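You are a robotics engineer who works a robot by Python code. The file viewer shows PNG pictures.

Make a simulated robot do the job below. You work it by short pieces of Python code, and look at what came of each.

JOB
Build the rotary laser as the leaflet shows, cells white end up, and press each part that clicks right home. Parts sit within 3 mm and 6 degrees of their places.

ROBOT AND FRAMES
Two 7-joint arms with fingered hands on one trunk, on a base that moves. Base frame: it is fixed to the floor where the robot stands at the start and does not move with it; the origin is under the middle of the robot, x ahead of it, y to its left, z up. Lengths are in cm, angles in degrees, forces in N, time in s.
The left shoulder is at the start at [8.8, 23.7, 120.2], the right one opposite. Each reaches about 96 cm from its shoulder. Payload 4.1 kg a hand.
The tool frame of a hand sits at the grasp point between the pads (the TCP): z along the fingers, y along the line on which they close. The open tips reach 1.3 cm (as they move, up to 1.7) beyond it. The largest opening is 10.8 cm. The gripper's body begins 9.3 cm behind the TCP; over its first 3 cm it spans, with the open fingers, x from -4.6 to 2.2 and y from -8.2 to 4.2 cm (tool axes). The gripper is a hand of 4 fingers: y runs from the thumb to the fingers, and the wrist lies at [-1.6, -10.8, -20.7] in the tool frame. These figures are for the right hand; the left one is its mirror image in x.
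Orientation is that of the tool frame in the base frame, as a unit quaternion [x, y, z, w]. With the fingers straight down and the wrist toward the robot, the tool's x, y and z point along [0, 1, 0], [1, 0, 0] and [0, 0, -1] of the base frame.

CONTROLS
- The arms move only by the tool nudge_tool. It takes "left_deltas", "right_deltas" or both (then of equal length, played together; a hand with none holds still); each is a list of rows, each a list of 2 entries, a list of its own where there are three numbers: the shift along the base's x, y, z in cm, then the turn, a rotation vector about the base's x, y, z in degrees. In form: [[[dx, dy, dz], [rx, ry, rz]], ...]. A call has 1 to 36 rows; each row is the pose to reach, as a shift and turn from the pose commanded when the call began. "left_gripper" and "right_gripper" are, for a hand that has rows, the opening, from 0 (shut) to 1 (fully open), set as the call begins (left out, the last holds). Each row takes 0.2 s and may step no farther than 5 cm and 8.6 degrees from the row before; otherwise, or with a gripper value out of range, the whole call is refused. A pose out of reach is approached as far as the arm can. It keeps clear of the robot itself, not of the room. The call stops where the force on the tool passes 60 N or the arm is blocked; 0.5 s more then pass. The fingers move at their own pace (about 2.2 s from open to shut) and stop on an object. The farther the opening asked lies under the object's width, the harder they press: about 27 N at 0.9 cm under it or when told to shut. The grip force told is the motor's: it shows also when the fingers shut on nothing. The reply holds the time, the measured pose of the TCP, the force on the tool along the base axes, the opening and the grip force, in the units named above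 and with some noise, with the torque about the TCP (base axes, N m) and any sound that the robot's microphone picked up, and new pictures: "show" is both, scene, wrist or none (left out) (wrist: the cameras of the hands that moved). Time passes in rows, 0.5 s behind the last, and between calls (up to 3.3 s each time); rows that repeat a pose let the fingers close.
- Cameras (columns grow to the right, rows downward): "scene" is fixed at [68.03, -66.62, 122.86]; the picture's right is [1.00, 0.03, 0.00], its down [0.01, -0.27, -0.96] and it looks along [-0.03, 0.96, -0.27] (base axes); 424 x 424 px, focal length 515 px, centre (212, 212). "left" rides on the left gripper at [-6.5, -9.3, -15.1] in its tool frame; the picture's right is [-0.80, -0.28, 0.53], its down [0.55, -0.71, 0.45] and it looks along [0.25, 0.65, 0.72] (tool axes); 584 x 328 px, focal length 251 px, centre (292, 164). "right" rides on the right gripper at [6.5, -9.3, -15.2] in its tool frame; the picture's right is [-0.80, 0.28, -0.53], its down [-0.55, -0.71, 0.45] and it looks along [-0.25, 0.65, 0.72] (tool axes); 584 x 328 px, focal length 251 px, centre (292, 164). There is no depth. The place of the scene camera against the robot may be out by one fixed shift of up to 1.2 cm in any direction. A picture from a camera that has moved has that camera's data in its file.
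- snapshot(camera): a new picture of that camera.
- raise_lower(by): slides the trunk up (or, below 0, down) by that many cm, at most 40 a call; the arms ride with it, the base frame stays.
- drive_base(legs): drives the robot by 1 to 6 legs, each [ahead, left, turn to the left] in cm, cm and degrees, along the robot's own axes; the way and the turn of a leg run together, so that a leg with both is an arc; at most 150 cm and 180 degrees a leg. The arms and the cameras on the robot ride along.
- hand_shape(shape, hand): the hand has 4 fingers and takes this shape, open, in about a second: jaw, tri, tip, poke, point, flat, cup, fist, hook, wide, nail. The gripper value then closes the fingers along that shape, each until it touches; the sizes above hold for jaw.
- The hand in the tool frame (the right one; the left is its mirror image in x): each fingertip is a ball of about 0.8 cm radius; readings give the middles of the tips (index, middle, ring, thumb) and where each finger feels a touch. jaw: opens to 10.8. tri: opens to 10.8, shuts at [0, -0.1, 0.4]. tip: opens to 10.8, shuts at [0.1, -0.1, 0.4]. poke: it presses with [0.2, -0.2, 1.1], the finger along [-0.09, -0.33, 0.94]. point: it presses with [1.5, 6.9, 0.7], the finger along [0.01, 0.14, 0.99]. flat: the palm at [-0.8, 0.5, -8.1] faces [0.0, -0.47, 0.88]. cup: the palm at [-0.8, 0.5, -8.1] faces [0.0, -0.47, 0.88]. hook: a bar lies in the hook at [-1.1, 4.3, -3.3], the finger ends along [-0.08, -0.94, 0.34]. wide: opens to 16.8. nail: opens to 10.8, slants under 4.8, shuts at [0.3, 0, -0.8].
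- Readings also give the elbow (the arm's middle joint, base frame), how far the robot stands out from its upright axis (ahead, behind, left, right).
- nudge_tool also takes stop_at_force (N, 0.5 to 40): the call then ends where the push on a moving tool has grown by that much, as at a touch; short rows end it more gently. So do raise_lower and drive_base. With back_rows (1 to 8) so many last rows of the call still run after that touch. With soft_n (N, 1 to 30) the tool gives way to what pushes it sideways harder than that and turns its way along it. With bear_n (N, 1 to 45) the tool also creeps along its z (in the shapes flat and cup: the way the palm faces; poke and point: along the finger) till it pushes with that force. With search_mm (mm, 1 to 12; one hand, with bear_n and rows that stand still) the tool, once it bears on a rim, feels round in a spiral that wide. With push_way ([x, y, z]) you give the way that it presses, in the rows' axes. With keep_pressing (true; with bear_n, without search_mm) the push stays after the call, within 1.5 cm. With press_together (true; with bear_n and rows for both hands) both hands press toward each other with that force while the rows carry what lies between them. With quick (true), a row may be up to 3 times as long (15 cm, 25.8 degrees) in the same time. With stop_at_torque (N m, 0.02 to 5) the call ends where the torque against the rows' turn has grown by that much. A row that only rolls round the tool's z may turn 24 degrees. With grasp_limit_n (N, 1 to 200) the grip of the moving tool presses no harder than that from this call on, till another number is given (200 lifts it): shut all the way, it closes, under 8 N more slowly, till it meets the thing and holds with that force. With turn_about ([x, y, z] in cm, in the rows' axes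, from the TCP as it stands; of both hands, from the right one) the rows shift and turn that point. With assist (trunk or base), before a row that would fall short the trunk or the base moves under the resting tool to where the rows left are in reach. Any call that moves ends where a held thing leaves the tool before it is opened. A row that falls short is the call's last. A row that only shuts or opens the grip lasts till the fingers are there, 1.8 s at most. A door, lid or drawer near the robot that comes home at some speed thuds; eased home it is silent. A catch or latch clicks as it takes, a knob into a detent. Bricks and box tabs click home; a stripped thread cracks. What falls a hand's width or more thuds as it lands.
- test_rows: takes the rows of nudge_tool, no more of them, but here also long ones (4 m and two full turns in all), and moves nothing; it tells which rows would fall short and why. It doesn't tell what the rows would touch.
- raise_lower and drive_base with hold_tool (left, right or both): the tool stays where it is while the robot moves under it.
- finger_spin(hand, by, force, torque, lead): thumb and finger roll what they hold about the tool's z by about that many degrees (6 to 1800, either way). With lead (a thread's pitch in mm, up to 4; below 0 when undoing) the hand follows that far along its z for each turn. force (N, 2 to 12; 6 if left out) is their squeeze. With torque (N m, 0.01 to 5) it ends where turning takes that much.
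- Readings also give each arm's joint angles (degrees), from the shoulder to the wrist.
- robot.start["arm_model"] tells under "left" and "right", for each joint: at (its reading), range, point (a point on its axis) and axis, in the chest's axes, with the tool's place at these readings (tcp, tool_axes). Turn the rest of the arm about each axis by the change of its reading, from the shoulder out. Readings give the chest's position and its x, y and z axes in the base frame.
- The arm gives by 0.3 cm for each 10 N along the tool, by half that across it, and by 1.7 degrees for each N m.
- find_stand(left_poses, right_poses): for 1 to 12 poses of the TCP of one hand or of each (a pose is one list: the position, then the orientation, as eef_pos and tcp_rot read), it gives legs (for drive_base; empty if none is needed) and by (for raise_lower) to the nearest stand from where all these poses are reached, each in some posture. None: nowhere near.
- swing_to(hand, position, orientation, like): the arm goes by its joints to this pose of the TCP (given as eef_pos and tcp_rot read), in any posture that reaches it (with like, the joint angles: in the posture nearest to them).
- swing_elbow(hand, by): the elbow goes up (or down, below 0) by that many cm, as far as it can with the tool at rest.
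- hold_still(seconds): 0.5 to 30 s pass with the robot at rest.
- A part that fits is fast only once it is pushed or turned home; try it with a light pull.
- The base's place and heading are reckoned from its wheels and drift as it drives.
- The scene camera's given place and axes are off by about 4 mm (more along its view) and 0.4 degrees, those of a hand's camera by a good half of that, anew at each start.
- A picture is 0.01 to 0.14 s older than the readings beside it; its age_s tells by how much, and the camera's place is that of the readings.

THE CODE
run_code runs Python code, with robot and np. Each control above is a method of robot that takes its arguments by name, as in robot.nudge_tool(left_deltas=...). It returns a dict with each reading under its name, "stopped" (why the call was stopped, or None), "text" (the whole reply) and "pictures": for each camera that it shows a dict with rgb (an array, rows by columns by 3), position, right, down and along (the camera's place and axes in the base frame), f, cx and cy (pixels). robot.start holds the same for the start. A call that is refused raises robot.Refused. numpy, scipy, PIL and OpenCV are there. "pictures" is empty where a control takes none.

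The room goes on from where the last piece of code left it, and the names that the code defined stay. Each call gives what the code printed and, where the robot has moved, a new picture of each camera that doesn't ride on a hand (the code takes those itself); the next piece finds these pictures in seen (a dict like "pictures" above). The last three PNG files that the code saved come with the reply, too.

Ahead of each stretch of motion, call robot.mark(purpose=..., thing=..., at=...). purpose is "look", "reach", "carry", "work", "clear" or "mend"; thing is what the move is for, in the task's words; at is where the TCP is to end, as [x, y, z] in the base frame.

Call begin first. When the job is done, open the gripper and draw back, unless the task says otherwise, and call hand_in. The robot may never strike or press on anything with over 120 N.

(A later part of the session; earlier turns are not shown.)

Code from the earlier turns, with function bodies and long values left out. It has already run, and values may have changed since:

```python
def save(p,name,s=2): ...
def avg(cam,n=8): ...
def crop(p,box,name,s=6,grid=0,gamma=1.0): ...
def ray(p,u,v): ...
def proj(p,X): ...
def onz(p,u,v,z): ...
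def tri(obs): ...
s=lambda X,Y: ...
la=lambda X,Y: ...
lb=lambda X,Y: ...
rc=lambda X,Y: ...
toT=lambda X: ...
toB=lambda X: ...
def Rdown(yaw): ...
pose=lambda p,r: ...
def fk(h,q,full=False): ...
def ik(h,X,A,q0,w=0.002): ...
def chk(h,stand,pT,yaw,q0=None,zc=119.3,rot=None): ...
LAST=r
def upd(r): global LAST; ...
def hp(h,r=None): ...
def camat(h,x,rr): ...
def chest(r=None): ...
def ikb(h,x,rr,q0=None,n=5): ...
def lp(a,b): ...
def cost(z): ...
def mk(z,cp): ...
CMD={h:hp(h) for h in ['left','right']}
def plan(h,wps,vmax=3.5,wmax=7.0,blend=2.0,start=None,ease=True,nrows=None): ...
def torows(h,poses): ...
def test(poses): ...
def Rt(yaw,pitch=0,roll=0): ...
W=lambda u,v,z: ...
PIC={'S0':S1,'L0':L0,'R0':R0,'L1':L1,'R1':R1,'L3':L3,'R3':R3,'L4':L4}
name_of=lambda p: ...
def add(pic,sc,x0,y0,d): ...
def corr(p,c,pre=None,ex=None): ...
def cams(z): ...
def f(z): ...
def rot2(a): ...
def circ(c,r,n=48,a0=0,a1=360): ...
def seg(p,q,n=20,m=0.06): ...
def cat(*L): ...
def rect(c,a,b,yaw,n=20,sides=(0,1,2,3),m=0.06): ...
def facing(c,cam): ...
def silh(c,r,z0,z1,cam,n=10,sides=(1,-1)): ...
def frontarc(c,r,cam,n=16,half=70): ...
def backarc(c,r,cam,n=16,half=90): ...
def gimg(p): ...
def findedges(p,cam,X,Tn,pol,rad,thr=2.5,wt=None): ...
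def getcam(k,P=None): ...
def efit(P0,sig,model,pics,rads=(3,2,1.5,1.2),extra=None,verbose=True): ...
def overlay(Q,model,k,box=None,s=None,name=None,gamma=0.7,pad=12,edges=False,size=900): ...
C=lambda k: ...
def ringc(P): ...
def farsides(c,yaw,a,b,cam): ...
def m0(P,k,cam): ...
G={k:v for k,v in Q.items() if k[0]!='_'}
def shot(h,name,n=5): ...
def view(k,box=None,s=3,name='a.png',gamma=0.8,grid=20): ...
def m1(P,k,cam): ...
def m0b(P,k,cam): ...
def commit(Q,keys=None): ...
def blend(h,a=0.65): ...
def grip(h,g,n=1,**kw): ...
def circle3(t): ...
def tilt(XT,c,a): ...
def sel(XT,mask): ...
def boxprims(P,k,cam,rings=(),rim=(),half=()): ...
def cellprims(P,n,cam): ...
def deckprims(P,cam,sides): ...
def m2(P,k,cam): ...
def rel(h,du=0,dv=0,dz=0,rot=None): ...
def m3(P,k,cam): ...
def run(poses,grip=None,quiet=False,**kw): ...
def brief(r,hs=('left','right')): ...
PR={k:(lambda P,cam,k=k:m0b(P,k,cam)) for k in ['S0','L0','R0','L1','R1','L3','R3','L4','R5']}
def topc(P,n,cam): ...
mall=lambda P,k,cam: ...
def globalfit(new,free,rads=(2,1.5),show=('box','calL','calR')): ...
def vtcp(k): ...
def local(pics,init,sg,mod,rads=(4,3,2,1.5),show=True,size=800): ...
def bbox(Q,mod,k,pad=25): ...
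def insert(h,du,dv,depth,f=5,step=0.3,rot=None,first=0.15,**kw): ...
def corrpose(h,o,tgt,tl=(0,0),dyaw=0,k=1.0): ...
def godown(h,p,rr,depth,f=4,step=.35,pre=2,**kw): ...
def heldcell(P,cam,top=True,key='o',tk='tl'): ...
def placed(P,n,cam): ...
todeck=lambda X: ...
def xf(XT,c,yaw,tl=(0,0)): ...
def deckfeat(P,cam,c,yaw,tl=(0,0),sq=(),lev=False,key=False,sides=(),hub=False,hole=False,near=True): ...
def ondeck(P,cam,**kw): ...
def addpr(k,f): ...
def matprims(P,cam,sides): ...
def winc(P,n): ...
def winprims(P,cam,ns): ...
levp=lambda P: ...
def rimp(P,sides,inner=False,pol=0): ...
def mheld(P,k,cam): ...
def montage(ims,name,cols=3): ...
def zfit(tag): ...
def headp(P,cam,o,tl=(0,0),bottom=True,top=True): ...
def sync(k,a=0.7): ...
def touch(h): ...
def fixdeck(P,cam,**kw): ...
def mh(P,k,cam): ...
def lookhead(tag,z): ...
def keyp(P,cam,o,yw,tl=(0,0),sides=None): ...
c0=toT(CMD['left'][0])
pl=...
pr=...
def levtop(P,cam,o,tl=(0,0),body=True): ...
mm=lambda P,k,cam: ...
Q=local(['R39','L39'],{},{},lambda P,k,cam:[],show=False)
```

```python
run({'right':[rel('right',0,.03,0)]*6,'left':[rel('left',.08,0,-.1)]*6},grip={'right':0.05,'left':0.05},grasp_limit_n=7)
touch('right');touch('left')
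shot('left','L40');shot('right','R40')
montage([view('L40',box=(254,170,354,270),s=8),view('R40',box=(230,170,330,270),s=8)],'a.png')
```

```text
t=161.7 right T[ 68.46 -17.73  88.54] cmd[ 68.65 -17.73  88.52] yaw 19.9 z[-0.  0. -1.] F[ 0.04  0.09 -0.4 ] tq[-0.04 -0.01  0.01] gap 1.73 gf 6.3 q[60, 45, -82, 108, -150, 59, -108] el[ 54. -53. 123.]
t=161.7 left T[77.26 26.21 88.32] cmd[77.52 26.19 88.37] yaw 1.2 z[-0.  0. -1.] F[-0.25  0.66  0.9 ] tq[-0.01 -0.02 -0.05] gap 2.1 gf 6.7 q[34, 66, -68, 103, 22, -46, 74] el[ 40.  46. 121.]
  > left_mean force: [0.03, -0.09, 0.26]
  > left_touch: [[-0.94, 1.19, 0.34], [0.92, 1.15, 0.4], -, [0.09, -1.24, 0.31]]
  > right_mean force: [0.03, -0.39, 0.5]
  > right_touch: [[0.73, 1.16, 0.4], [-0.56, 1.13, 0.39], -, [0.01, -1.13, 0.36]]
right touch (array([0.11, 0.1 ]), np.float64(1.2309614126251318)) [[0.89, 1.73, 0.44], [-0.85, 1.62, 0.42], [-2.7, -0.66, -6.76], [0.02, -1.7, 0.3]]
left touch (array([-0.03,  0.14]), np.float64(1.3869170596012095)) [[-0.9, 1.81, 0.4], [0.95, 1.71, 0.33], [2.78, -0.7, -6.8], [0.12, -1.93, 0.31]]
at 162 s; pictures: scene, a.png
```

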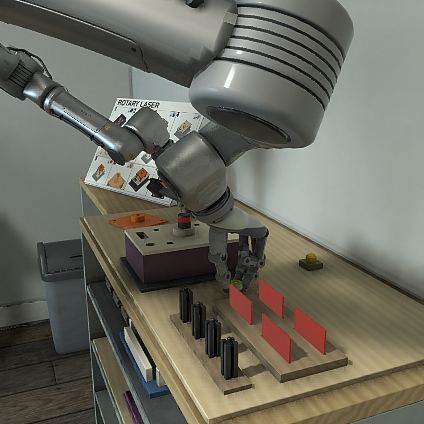

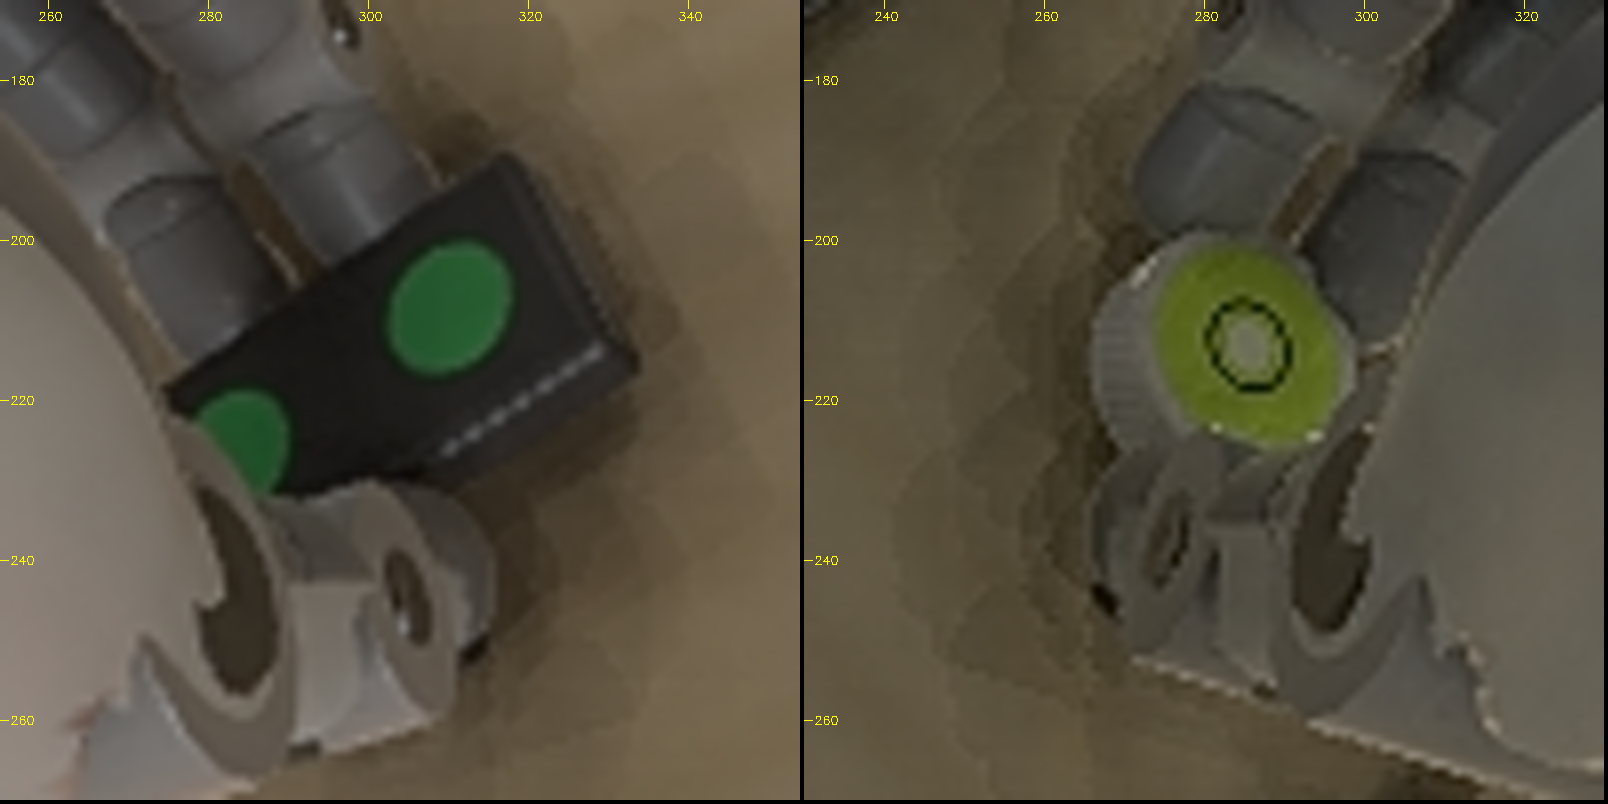

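```python
D0=G['dk0'];LH=D0[:3]+rot2(D0[3])@[*G['dl'][:2],0];KH=D0[:3]+rot2(D0[3])@[G['dk'][0],2.03,0];print(LH,KH)
robot.mark(purpose="carry",thing="the bubble level",at=W(LH[0],LH[1],94.6).tolist())
pr=plan('right',[(W(*G['lev'],97.5),Rt(20),2.8),(W(LH[0],LH[1],98.3),Rt(20)),(W(LH[0],LH[1],95.5),Rt(20),1.1)],vmax=4,blend=2.2)
pl=plan('left',[(W(*G['key'][:2],95),Rt(1),2.5),(W(65,12,101),Rt(-38))],vmax=3.5,blend=2.2)
test({'left':pl,'right':pr})
run({'left':pl,'right':pr},grasp_limit_n=16)
shot('left','L41');shot('right','R41');PIC['S41']=avg('scene',8)
view('L41');view('R41',name='b.png');view('S41',box=(115,205,195,265),s=10,name='c.png')
```

```text
[57.04 -8.   93.24] [57.03 -2.57 93.24]
12 rows: every row is in reach
left fingertips at the last pose, as now bent (base frame): [[55.8, 36.2, 100.6], [56.1, 38.0, 100.6], [54.2, 40.3, 107.8], [52.4, 38.0, 100.7]]
right fingertips at the last pose, as now bent (base frame): [[55.8, 17.6, 95.2], [57.0, 16.2, 95.2], [56.6, 13.3, 102.4], [54.0, 14.6, 95.3]]
t=164.6 left T[ 64.84  12.27 101.06] cmd[ 65.  12. 101.] yaw -37.8 z[-0. -0. -1.] F[-0.13 -0.05  0.5 ] tq[0.02 0.   0.02] gap 1.95 gf 16.2 q[44, 77, -74, 136, 33, -45, 51] el[ 40.  48. 130.]
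t=164.6 right T[56.78 -8.08 95.49] cmd[57.04 -8.   95.5 ] yaw 19.9 z[-0.  0. -1.] F[-1.02 -0.31 -0.2 ] tq[-0.03 -0.01 -0.01] gap 1.6 gf 16.6 q[64, 31, -82, 125, -152, 86, -93] el[ 58. -45. 122.]
  > left_touch: [[-0.96, 1.12, 0.39], [0.96, 1.08, 0.4], -, [0.12, -1.18, 0.29]]
  > right_touch: [[0.64, 1.25, 0.39], [-0.66, 1.13, 0.29], -, [-0.07, -1.04, 0.34]]
at 165 s; pictures: scene, a.png, b.png, c.png
```

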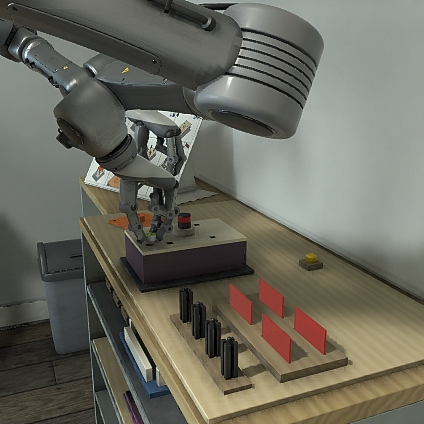

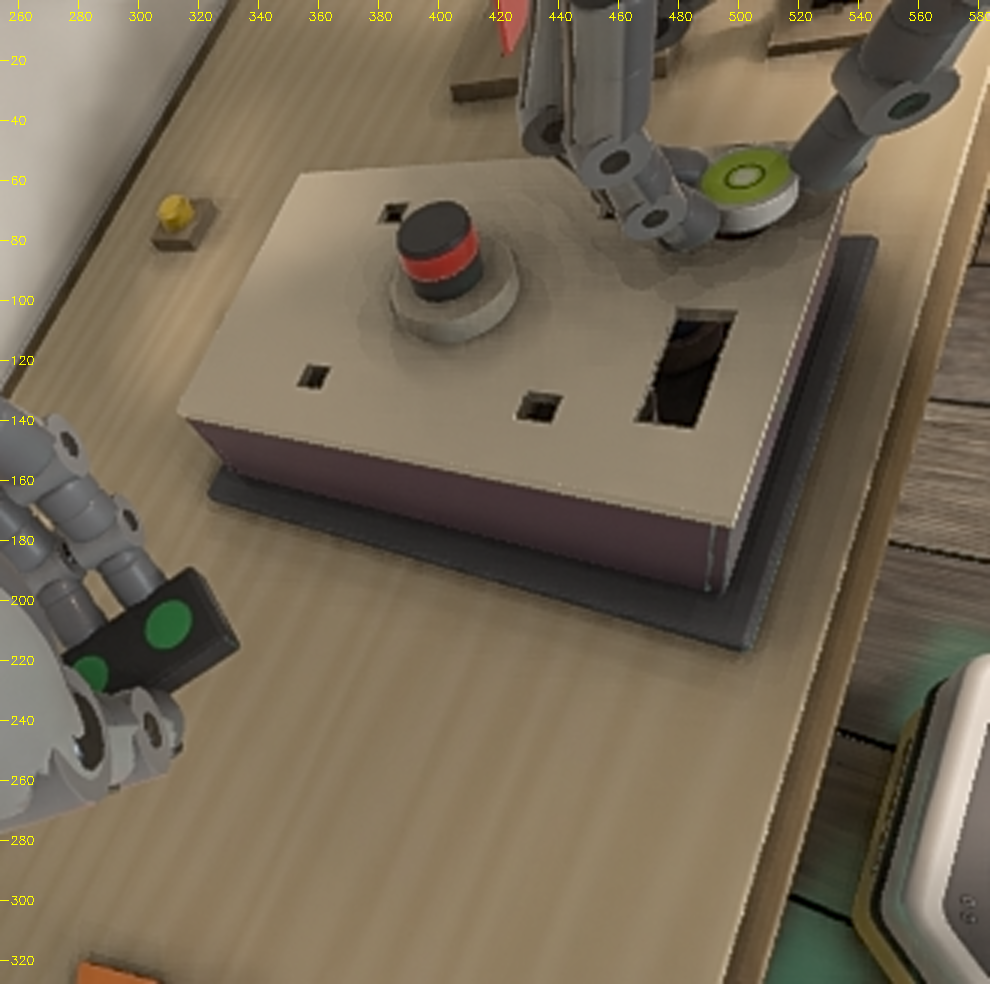

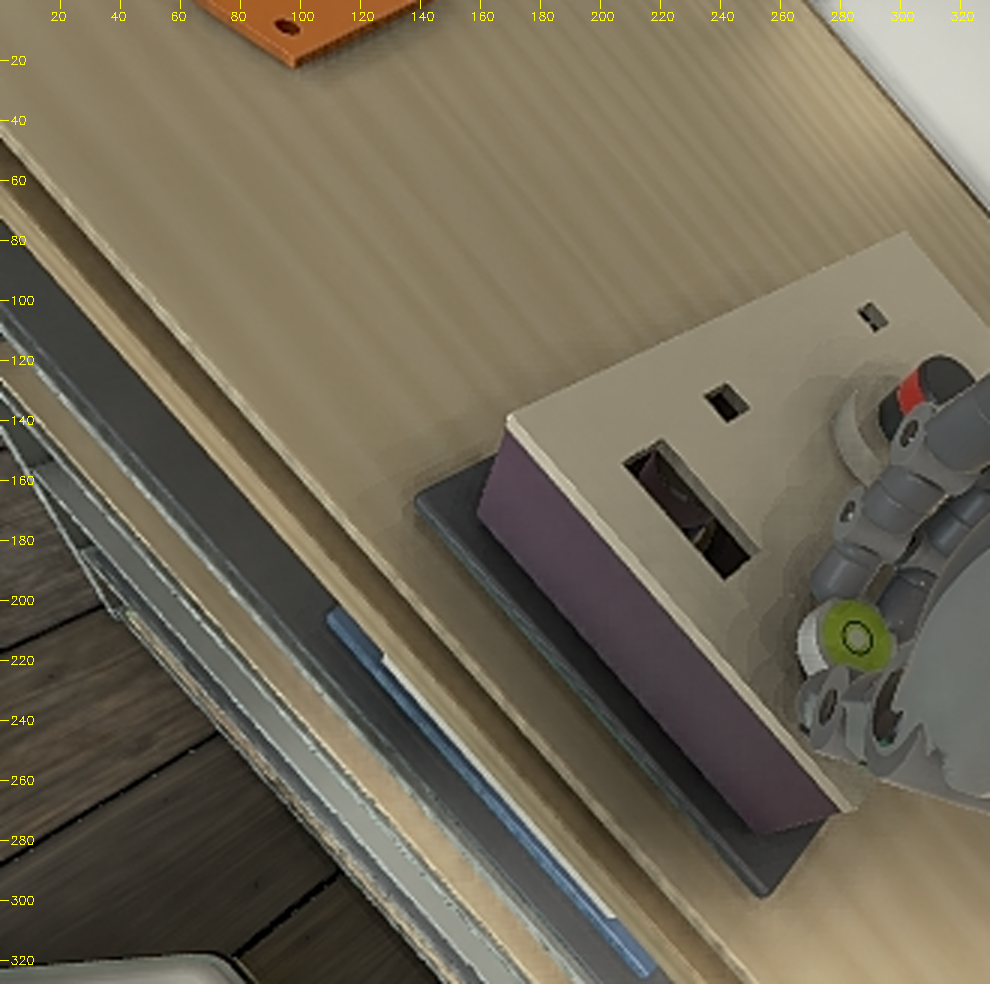

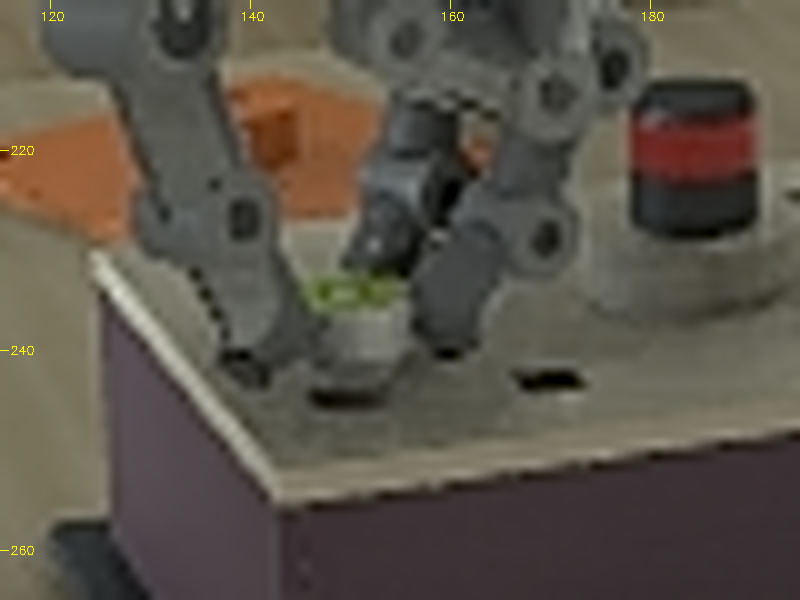

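```python
def lowedge(P,sides): return [('lo',xf(rect([0,0,-.62],19,13,0,18,sides),P['dk0'][:3],P['dk0'][3]),1)]
def headfix(P,cam): return headp(P,cam,[64.39,-4.66,94.52])
PR['R41']=lambda P,cam:fixdeck(P,cam,sq=('NL','FL'),key=True,sides=(1,0))+lowedge(P,(2,))
PR['L41']=lambda P,cam:fixdeck(P,cam,sq=('NL','FL'),key=True,sides=(0,3))+lowedge(P,(1,))
def ml(P,k,cam):
    o=P['o'];L=levtop(P,cam,o,P['tl'])
    L.append(('lb',tilt(frontarc(o-[0,0,P['lv'][3]],P['lv'][2],cam,10,45),o,P['tl']),1))
    return L
Q=local(['R41','L41'],dict(o=[57.0,-8.05,95.1],tl=[0,0]),dict(o=.5,tl=3,dk=[.05,.1,.05,.1],lv=[.01,.01,.01,.1]),ml,rads=(3,2,1.5))
print(toT(vtcp('R41')[0]),Q['o']-LH)
```

```text
edges 223 median |res| px 0.12
   o [56.96 -7.9  95.1 ] +- [0.03 0.03 0.04]
   tl [1.19 0.78] +- [1.7  1.64]
   dk [-7.31  2.01  1.46  4.04] +- [0.03 0.02 0.05 0.04]
   lv [0.33 0.48 1.2  0.93] +- [0.01 0.01 0.01 0.03]
   exR41 [ 0.01 -0.02  0.01 -0.    0.02  0.03] +- [0.04 0.04 0.04 0.09 0.09 0.09]
   exL41 [-0.04 -0.06 -0.05  0.05 -0.05 -0.06] +- [0.05 0.05 0.05 0.09 0.09 0.09]
[56.92 -8.05 95.35] [-0.08  0.11  1.86]
at 165 s; pictures: a.png
```

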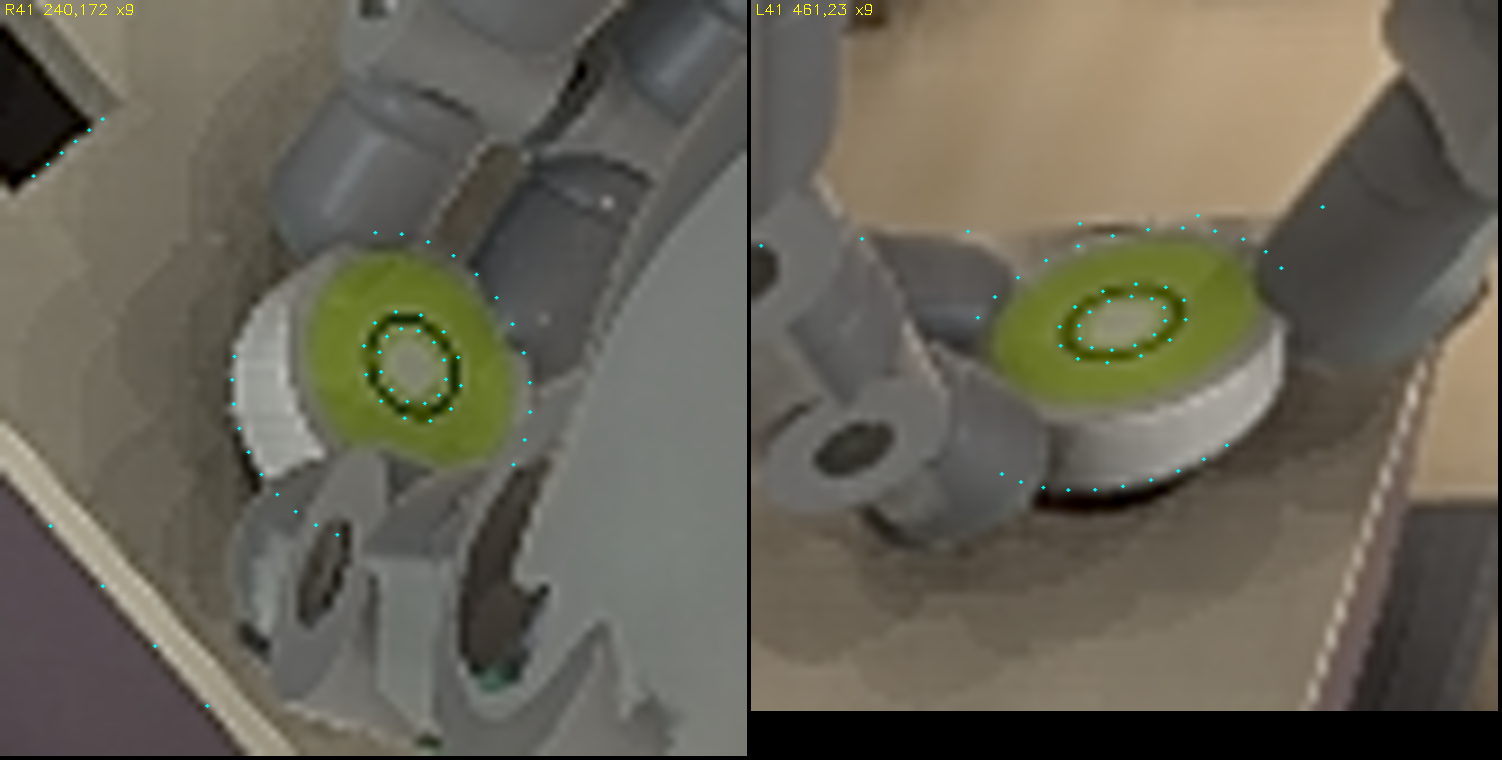

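```python
commit(Q,['dk','lv']);KH=D0[:3]+rot2(D0[3])@[*G['dk'][:2],0]
sync('R41',1.0)
robot.mark(purpose="work",thing="the bubble level",at=W(LH[0],LH[1],94.6).tolist())
p,rr=corrpose('right',Q['o'],[LH[0]+.01,LH[1]+.005,95.0])
godown('right',p,rr,1.3,f=10,step=.2)
def looklev(tag,z):
    shot('left','L'+tag);shot('right','R'+tag);PIC['S'+tag]=avg('scene',8);PR['L'+tag]=PR['L41'];PR['R'+tag]=PR['R41']
    Q=local(['R'+tag,'L'+tag],dict(o=[LH[0],LH[1],z],tl=[0,0]),dict(o=.5,tl=3),ml,rads=(3,2,1.5));print(toT(vtcp('R'+tag)[0]),Q['o']-LH);view('S'+tag,box=(125,215,185,260),s=12,name='c.png');return Q
Q=looklev('42',hp('right')[0][2]-.4)
```

```text
sync right [-0.12 -0.05 -0.15] [ 0.09 -0.07 -0.05]
t=167.0 right T[56.95 -8.18 94.84] cmd[56.95 -8.18 94.84] yaw 19.9 z[-0.  0. -1.] F[ 1.11 -0.71  0.1 ] tq[-0.02  0.04  0.  ] gap 1.61 gf 16.6 q[64, 31, -82, 124, -153, 86, -93] el[ 58. -45. 122.]
  > right_touch: [[0.7, 1.13, 0.4], [-0.68, 1.04, 0.37], -, [-0.02, -1.06, 0.35]]
  > stopped in row 9 (right hand): the force on the tool changed by as much as was asked; the commanded pose now lies on the row's line, as far along as the tool got
edges 230 median |res| px 0.12
   o [57.06 -8.01 94.46] +- [0.02 0.02 0.03]
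   tl [0.54 1.35] +- [1.4  1.33]
   exR42 [ 0.01 -0.07  0.04 -0.02 -0.01  0.02] +- [0.04 0.04 0.04 0.09 0.09 0.08]
   exL42 [-0.04 -0.06 -0.04  0.05 -0.04 -0.05] +- [0.05 0.04 0.04 0.08 0.09 0.08]
[57.04 -8.15 94.71] [ 0.02 -0.    1.22]
at 167 s; pictures: scene, a.png, c.png
```

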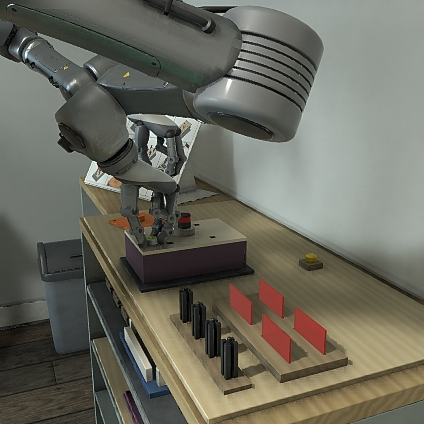

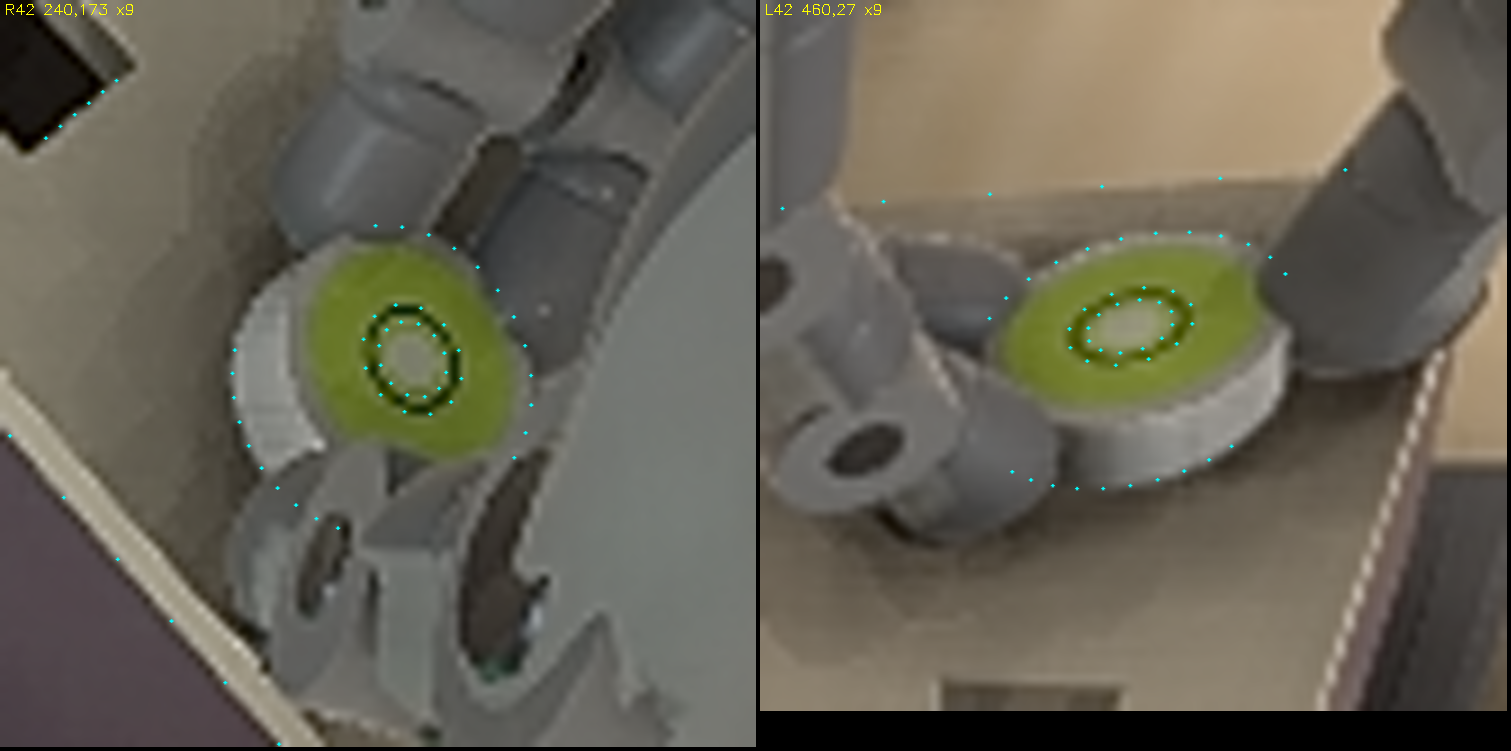

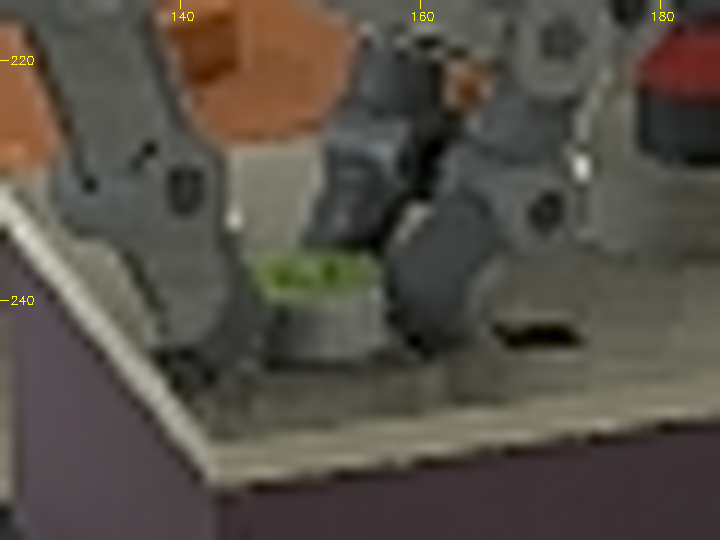

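```python
run({'right':[rel('right',0,0,-z) for z in (.2,.4,.6,.8,.8)]},stop_at_force=22)
Q=looklev('43',94.3)
```

```text
t=168.5 right T[56.95 -8.19 94.8 ] cmd[56.95 -8.18 94.04] yaw 20.0 z[-0.  0. -1.] F[-0.44 -4.18 20.7 ] tq[0.01 0.14 0.03] gap 1.67 gf 15.6 q[64, 31, -82, 124, -153, 85, -93] el[ 58. -45. 122.]
  > right_touch: [[0.71, 1.44, 0.82], [-0.85, 1.07, 0.51], -, [0.22, -1.59, 0.65]]
edges 227 median |res| px 0.11
   o [57.05 -8.02 94.44] +- [0.02 0.02 0.03]
   tl [1.1  1.46] +- [1.43 1.31]
   exR43 [-0.07  0.   -0.04 -0.02 -0.04 -0.  ] +- [0.04 0.04 0.04 0.09 0.09 0.08]
   exL43 [ 0.    0.02  0.03 -0.03 -0.02 -0.01] +- [0.05 0.05 0.04 0.08 0.09 0.09]
[57.02 -8.17 94.68] [ 0.02 -0.02  1.2 ]
at 169 s; pictures: scene, a.png, c.png
```

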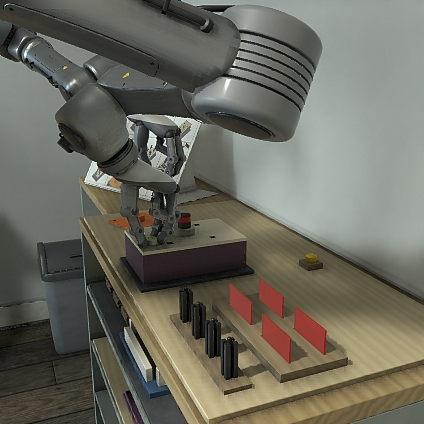

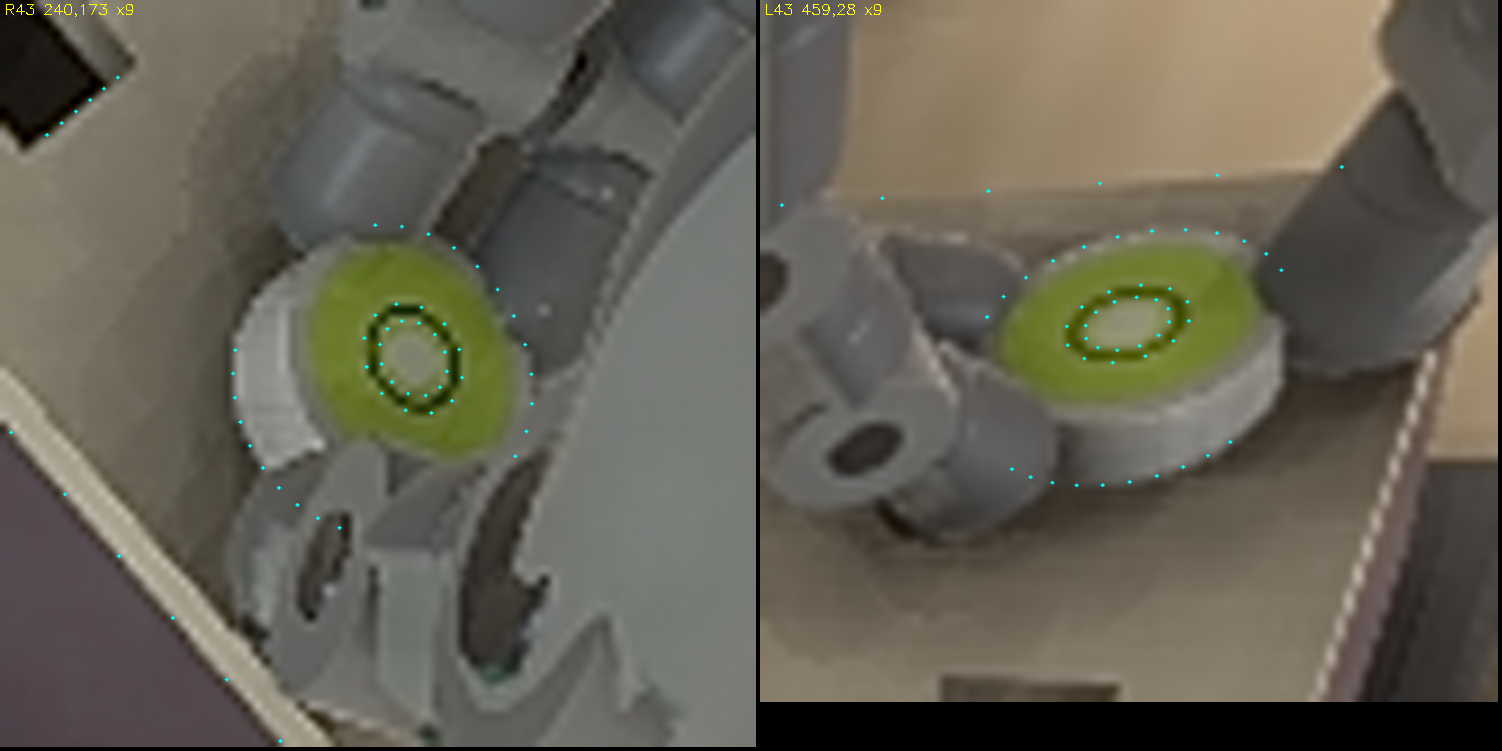

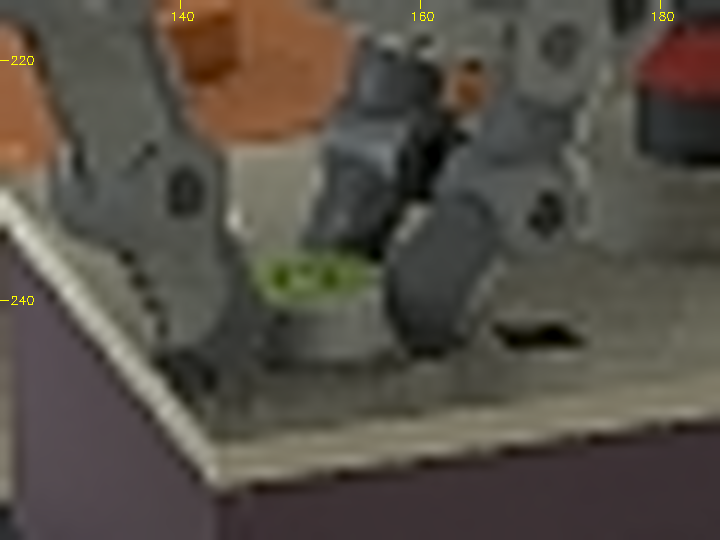

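```python
run({'right':[rel('right',0,0,.45),rel('right',0,0,.8)]},quiet=True)
grip('right',0.27,n=2)
shot('left','L44');PR['L44']=PR['L41'];shot('right','R44');PR['R44']=PR['R41']
Q=local(['R44','L44'],dict(o=[LH[0],LH[1],94.4],tl=[0,0]),dict(o=.5,tl=3),ml,rads=(3,2,1.5));print(toT(vtcp('R44')[0]),Q['o']-LH,LAST['right_fingertips'])
```

```text
t=171.1 right T[56.93 -8.17 94.86] cmd[56.95 -8.18 94.84] yaw 19.8 z[-0.  0. -1.] F[-0.04 -0.09  0.  ] tq[ 0.03 -0.   -0.01] gap 2.84 gf 0.1 q[64, 31, -82, 124, -153, 86, -93] el[ 58. -45. 122.]
  > right_mean force: [-0.01, 0.09, 0.16]
edges 237 median |res| px 0.12
   o [57.02 -7.99 94.35] +- [0.02 0.02 0.03]
   tl [-0.45  1.66] +- [1.23 1.21]
   exR44 [ 0.02  0.08  0.04 -0.07  0.   -0.04] +- [0.04 0.04 0.04 0.09 0.09 0.09]
   exL44 [ 0.05  0.02 -0.06  0.03  0.01  0.05] +- [0.06 0.05 0.04 0.08 0.09 0.08]
[57.   -8.15 94.75] [-0.02  0.01  1.11] [[0.97, 2.21, 0.4], [-0.88, 2.28, 0.43], [-2.69, -0.82, -5.94], [-0.12, -2.25, 0.35]]
at 171 s; pictures: scene, a.png
```

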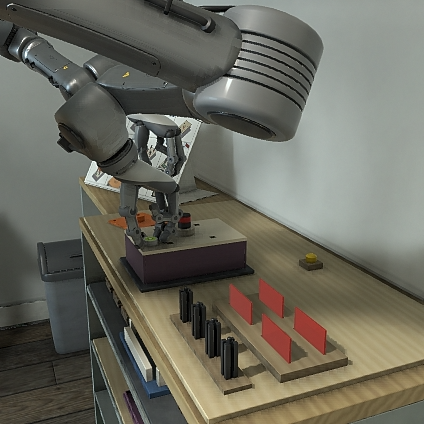

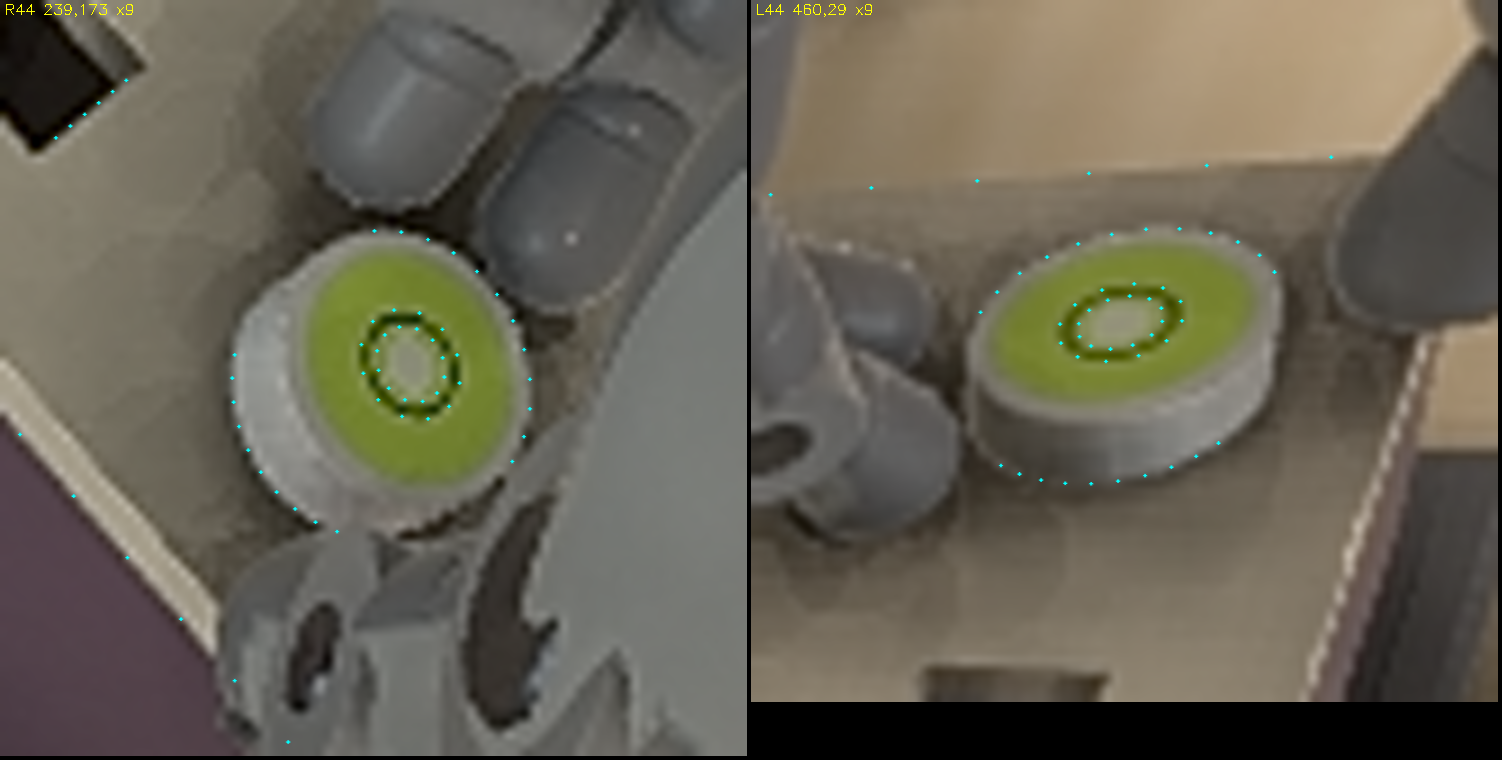

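```python
sync('R44',1.0)
def tipat(h,tip,X,rr): return toB(X)-rr.apply([tip[0],tip[1],0])
c0=toT(CMD['right'][0]);rr=CMD['right'][1]
pp=tipat('right',(0.95,2.15),[LH[0],LH[1],96.3],rr)
ps=plan('right',[(W(c0[0],c0[1],96.5),rr),(pp+[0,0,.2],rr)],vmax=1.2,blend=1)+[(pp-[0,0,z],rr) for z in np.arange(0.1,1.45,.22)]
run({'right':ps},stop_at_force=18)
shot('left','L45');PR['L45']=PR['L41'];PIC['S45']=avg('scene',8)
montage([view('L45',box=(450,20,550,100),s=9),view('S45',box=(125,215,185,260),s=14)],'a.png')
```

```text
sync right [ 0.05  0.03 -0.09] [-0.04 -0.07 -0.03]
t=174.8 right T[55.25 -9.53 95.86] cmd[55.25 -9.52 95.75] yaw 19.8 z[ 0.01  0.01 -1.  ] F[-0.1  -0.72  3.7 ] tq[ 0.02 -0.1  -0.05] gap 2.77 gf 0.2 q[64, 33, -83, 129, -154, 88, -91] el[ 57. -46. 123.]
  > right_touch: [[1.21, 2.44, 1.31], -, -, -]
  > heard: snap, pop
  > stopped in row 12 (right hand): the force on the tool changed by as much as was asked; the commanded pose now lies on the row's line, as far along as the tool got
at 175 s; pictures: scene, a.png
```

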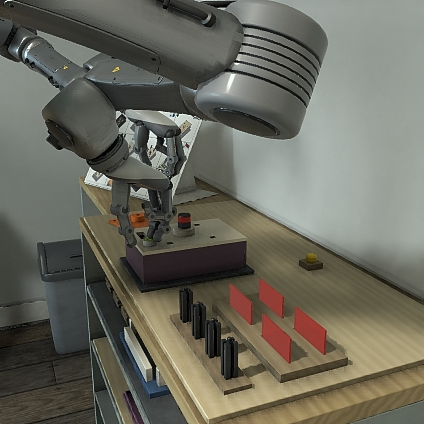

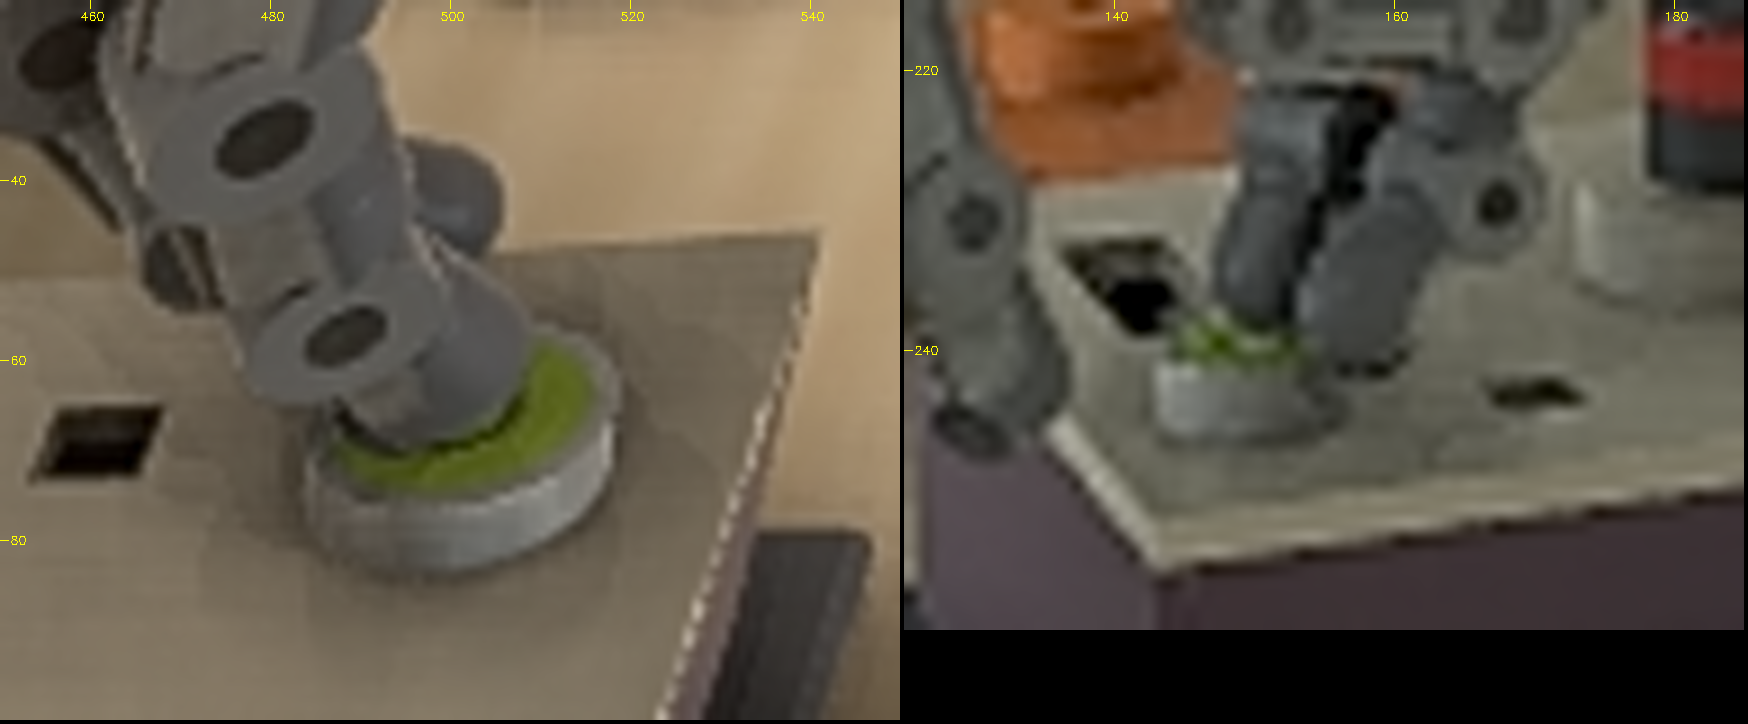

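```python
robot.mark(purpose="work",thing="the bubble level",at=W(LH[0],LH[1],94.75).tolist())
c0=toT(CMD['right'][0]);rr=Rt(20)
ps=plan('right',[(W(c0[0],c0[1],96.6),rr),(W(56.97,-8.12,96.5),rr),(W(56.97,-8.12,94.9),rr,.7)],vmax=1.2,blend=1)
run({'right':ps},stop_at_force=5)
Q=looklev('46',94.15)
```

```text
t=177.0 right T[56.97 -8.1  94.77] cmd[56.97 -8.12 94.9 ] yaw 19.8 z[-0. -0. -1.] F[-0.54  0.02  1.9 ] tq[ 0.02  0.   -0.01] gap 2.85 gf 0.1 q[64, 31, -83, 124, -152, 85, -92] el[ 58. -45. 122.]
  > right_touch: [[1.26, 2.24, 1.35], -, -, -]
edges 235 median |res| px 0.12
   o [57.01 -8.   94.22] +- [0.02 0.02 0.03]
   tl [-0.63  1.37] +- [1.23 1.25]
   exR46 [-0.08 -0.09 -0.03  0.01 -0.05 -0.01] +- [0.04 0.04 0.04 0.09 0.09 0.09]
   exL46 [ 0.05  0.01 -0.06  0.04  0.01  0.05] +- [0.06 0.05 0.04 0.08 0.09 0.08]
[57.09 -8.28 94.72] [-0.03  0.    0.98]
at 177 s; pictures: scene, a.png, c.png
```

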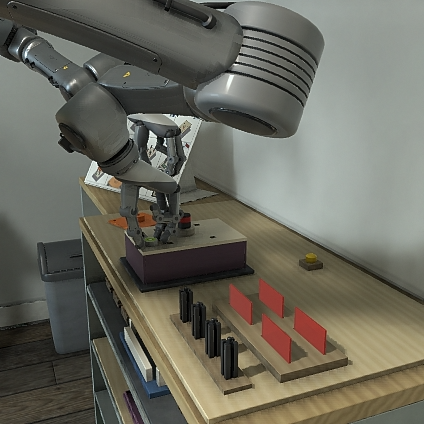

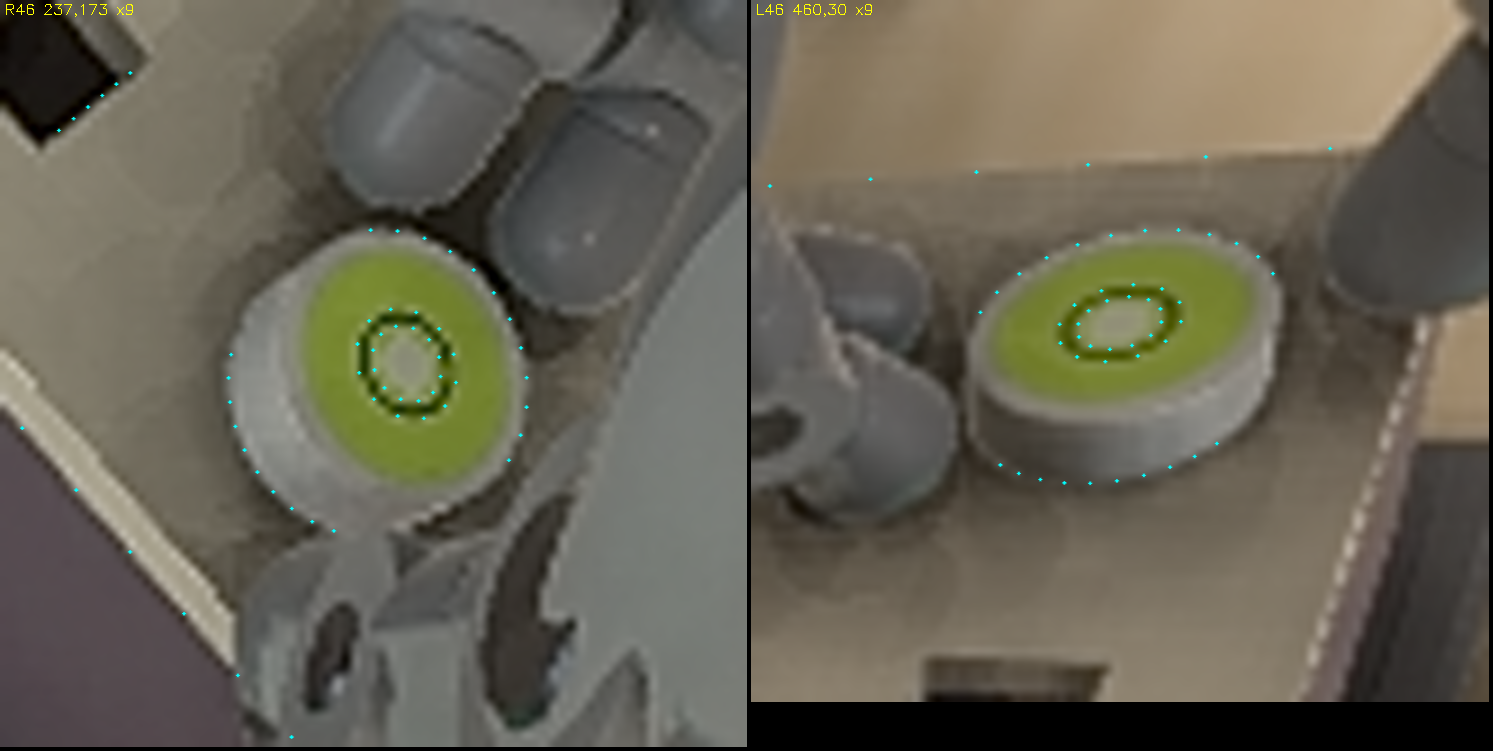

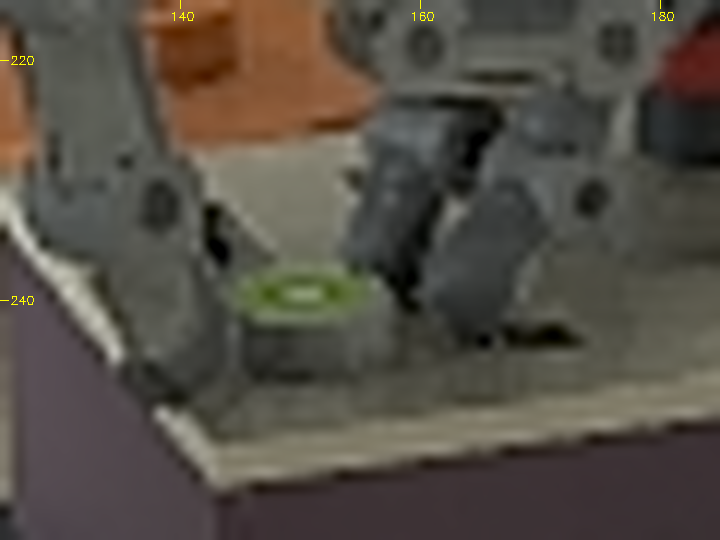

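```python
run({'right':[rel('right',-.08,.12,0.0)]*6},grip={'right':0.05},grasp_limit_n=6)
touch('right')
run({'right':[rel('right',0,0,z) for z in (.1,.2,.25,.25,.25)]})
Q=looklev('47',94.25)
```

```text
t=178.7 right T[56.84 -8.15 94.87] cmd[56.89 -8.   94.9 ] yaw 19.8 z[-0.  0. -1.] F[ 0.49 -0.87  2.5 ] tq[0.   0.   0.01] gap 1.76 gf 5.6 q[64, 31, -83, 124, -152, 85, -92] el[ 58. -44. 122.]
  > right_mean force: [0.62, -0.77, 3.38]
  > right_touch: [[0.8, 1.43, 0.59], [-0.56, 1.09, 0.38], -, [-0.01, -1.42, 0.66]]
  > heard: snap
right touch (array([ 0.44, -0.01]), np.float64(1.4820697019104507)) [[0.93, 1.72, 0.33], [-0.96, 1.61, 0.36], [-2.7, -0.64, -6.91], [0.02, -1.7, 0.42]]
t=180.2 right T[56.86 -8.04 94.9 ] cmd[56.89 -8.   95.15] yaw 19.8 z[-0. -0. -1.] F[-1.08 -1.93 -2.5 ] tq[-0.01  0.01  0.02] gap 1.7 gf 5.8 q[64, 31, -83, 124, -152, 85, -92] el[ 58. -44. 122.]
  > right_mean force: [0.89, -0.74, -2.76]
  > right_touch: [[0.67, 1.27, 0.45], [-0.55, 1.08, 0.5], -, [0.05, -1.09, 0.47]]
edges 232 median |res| px 0.12
   o [57.01 -8.   94.22] +- [0.02 0.02 0.03]
   tl [0.58 1.31] +- [1.49 1.38]
   exR47 [-0.11 -0.02 -0.06 -0.01 -0.07  0.01] +- [0.04 0.04 0.04 0.09 0.09 0.08]
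   exL47 [ 0.05  0.01 -0.05  0.03  0.02  0.05] +- [0.05 0.04 0.04 0.08 0.09 0.08]
[57.03 -8.19 94.81] [-0.03  0.01  0.98]
at 180 s; pictures: scene, a.png, c.png
```

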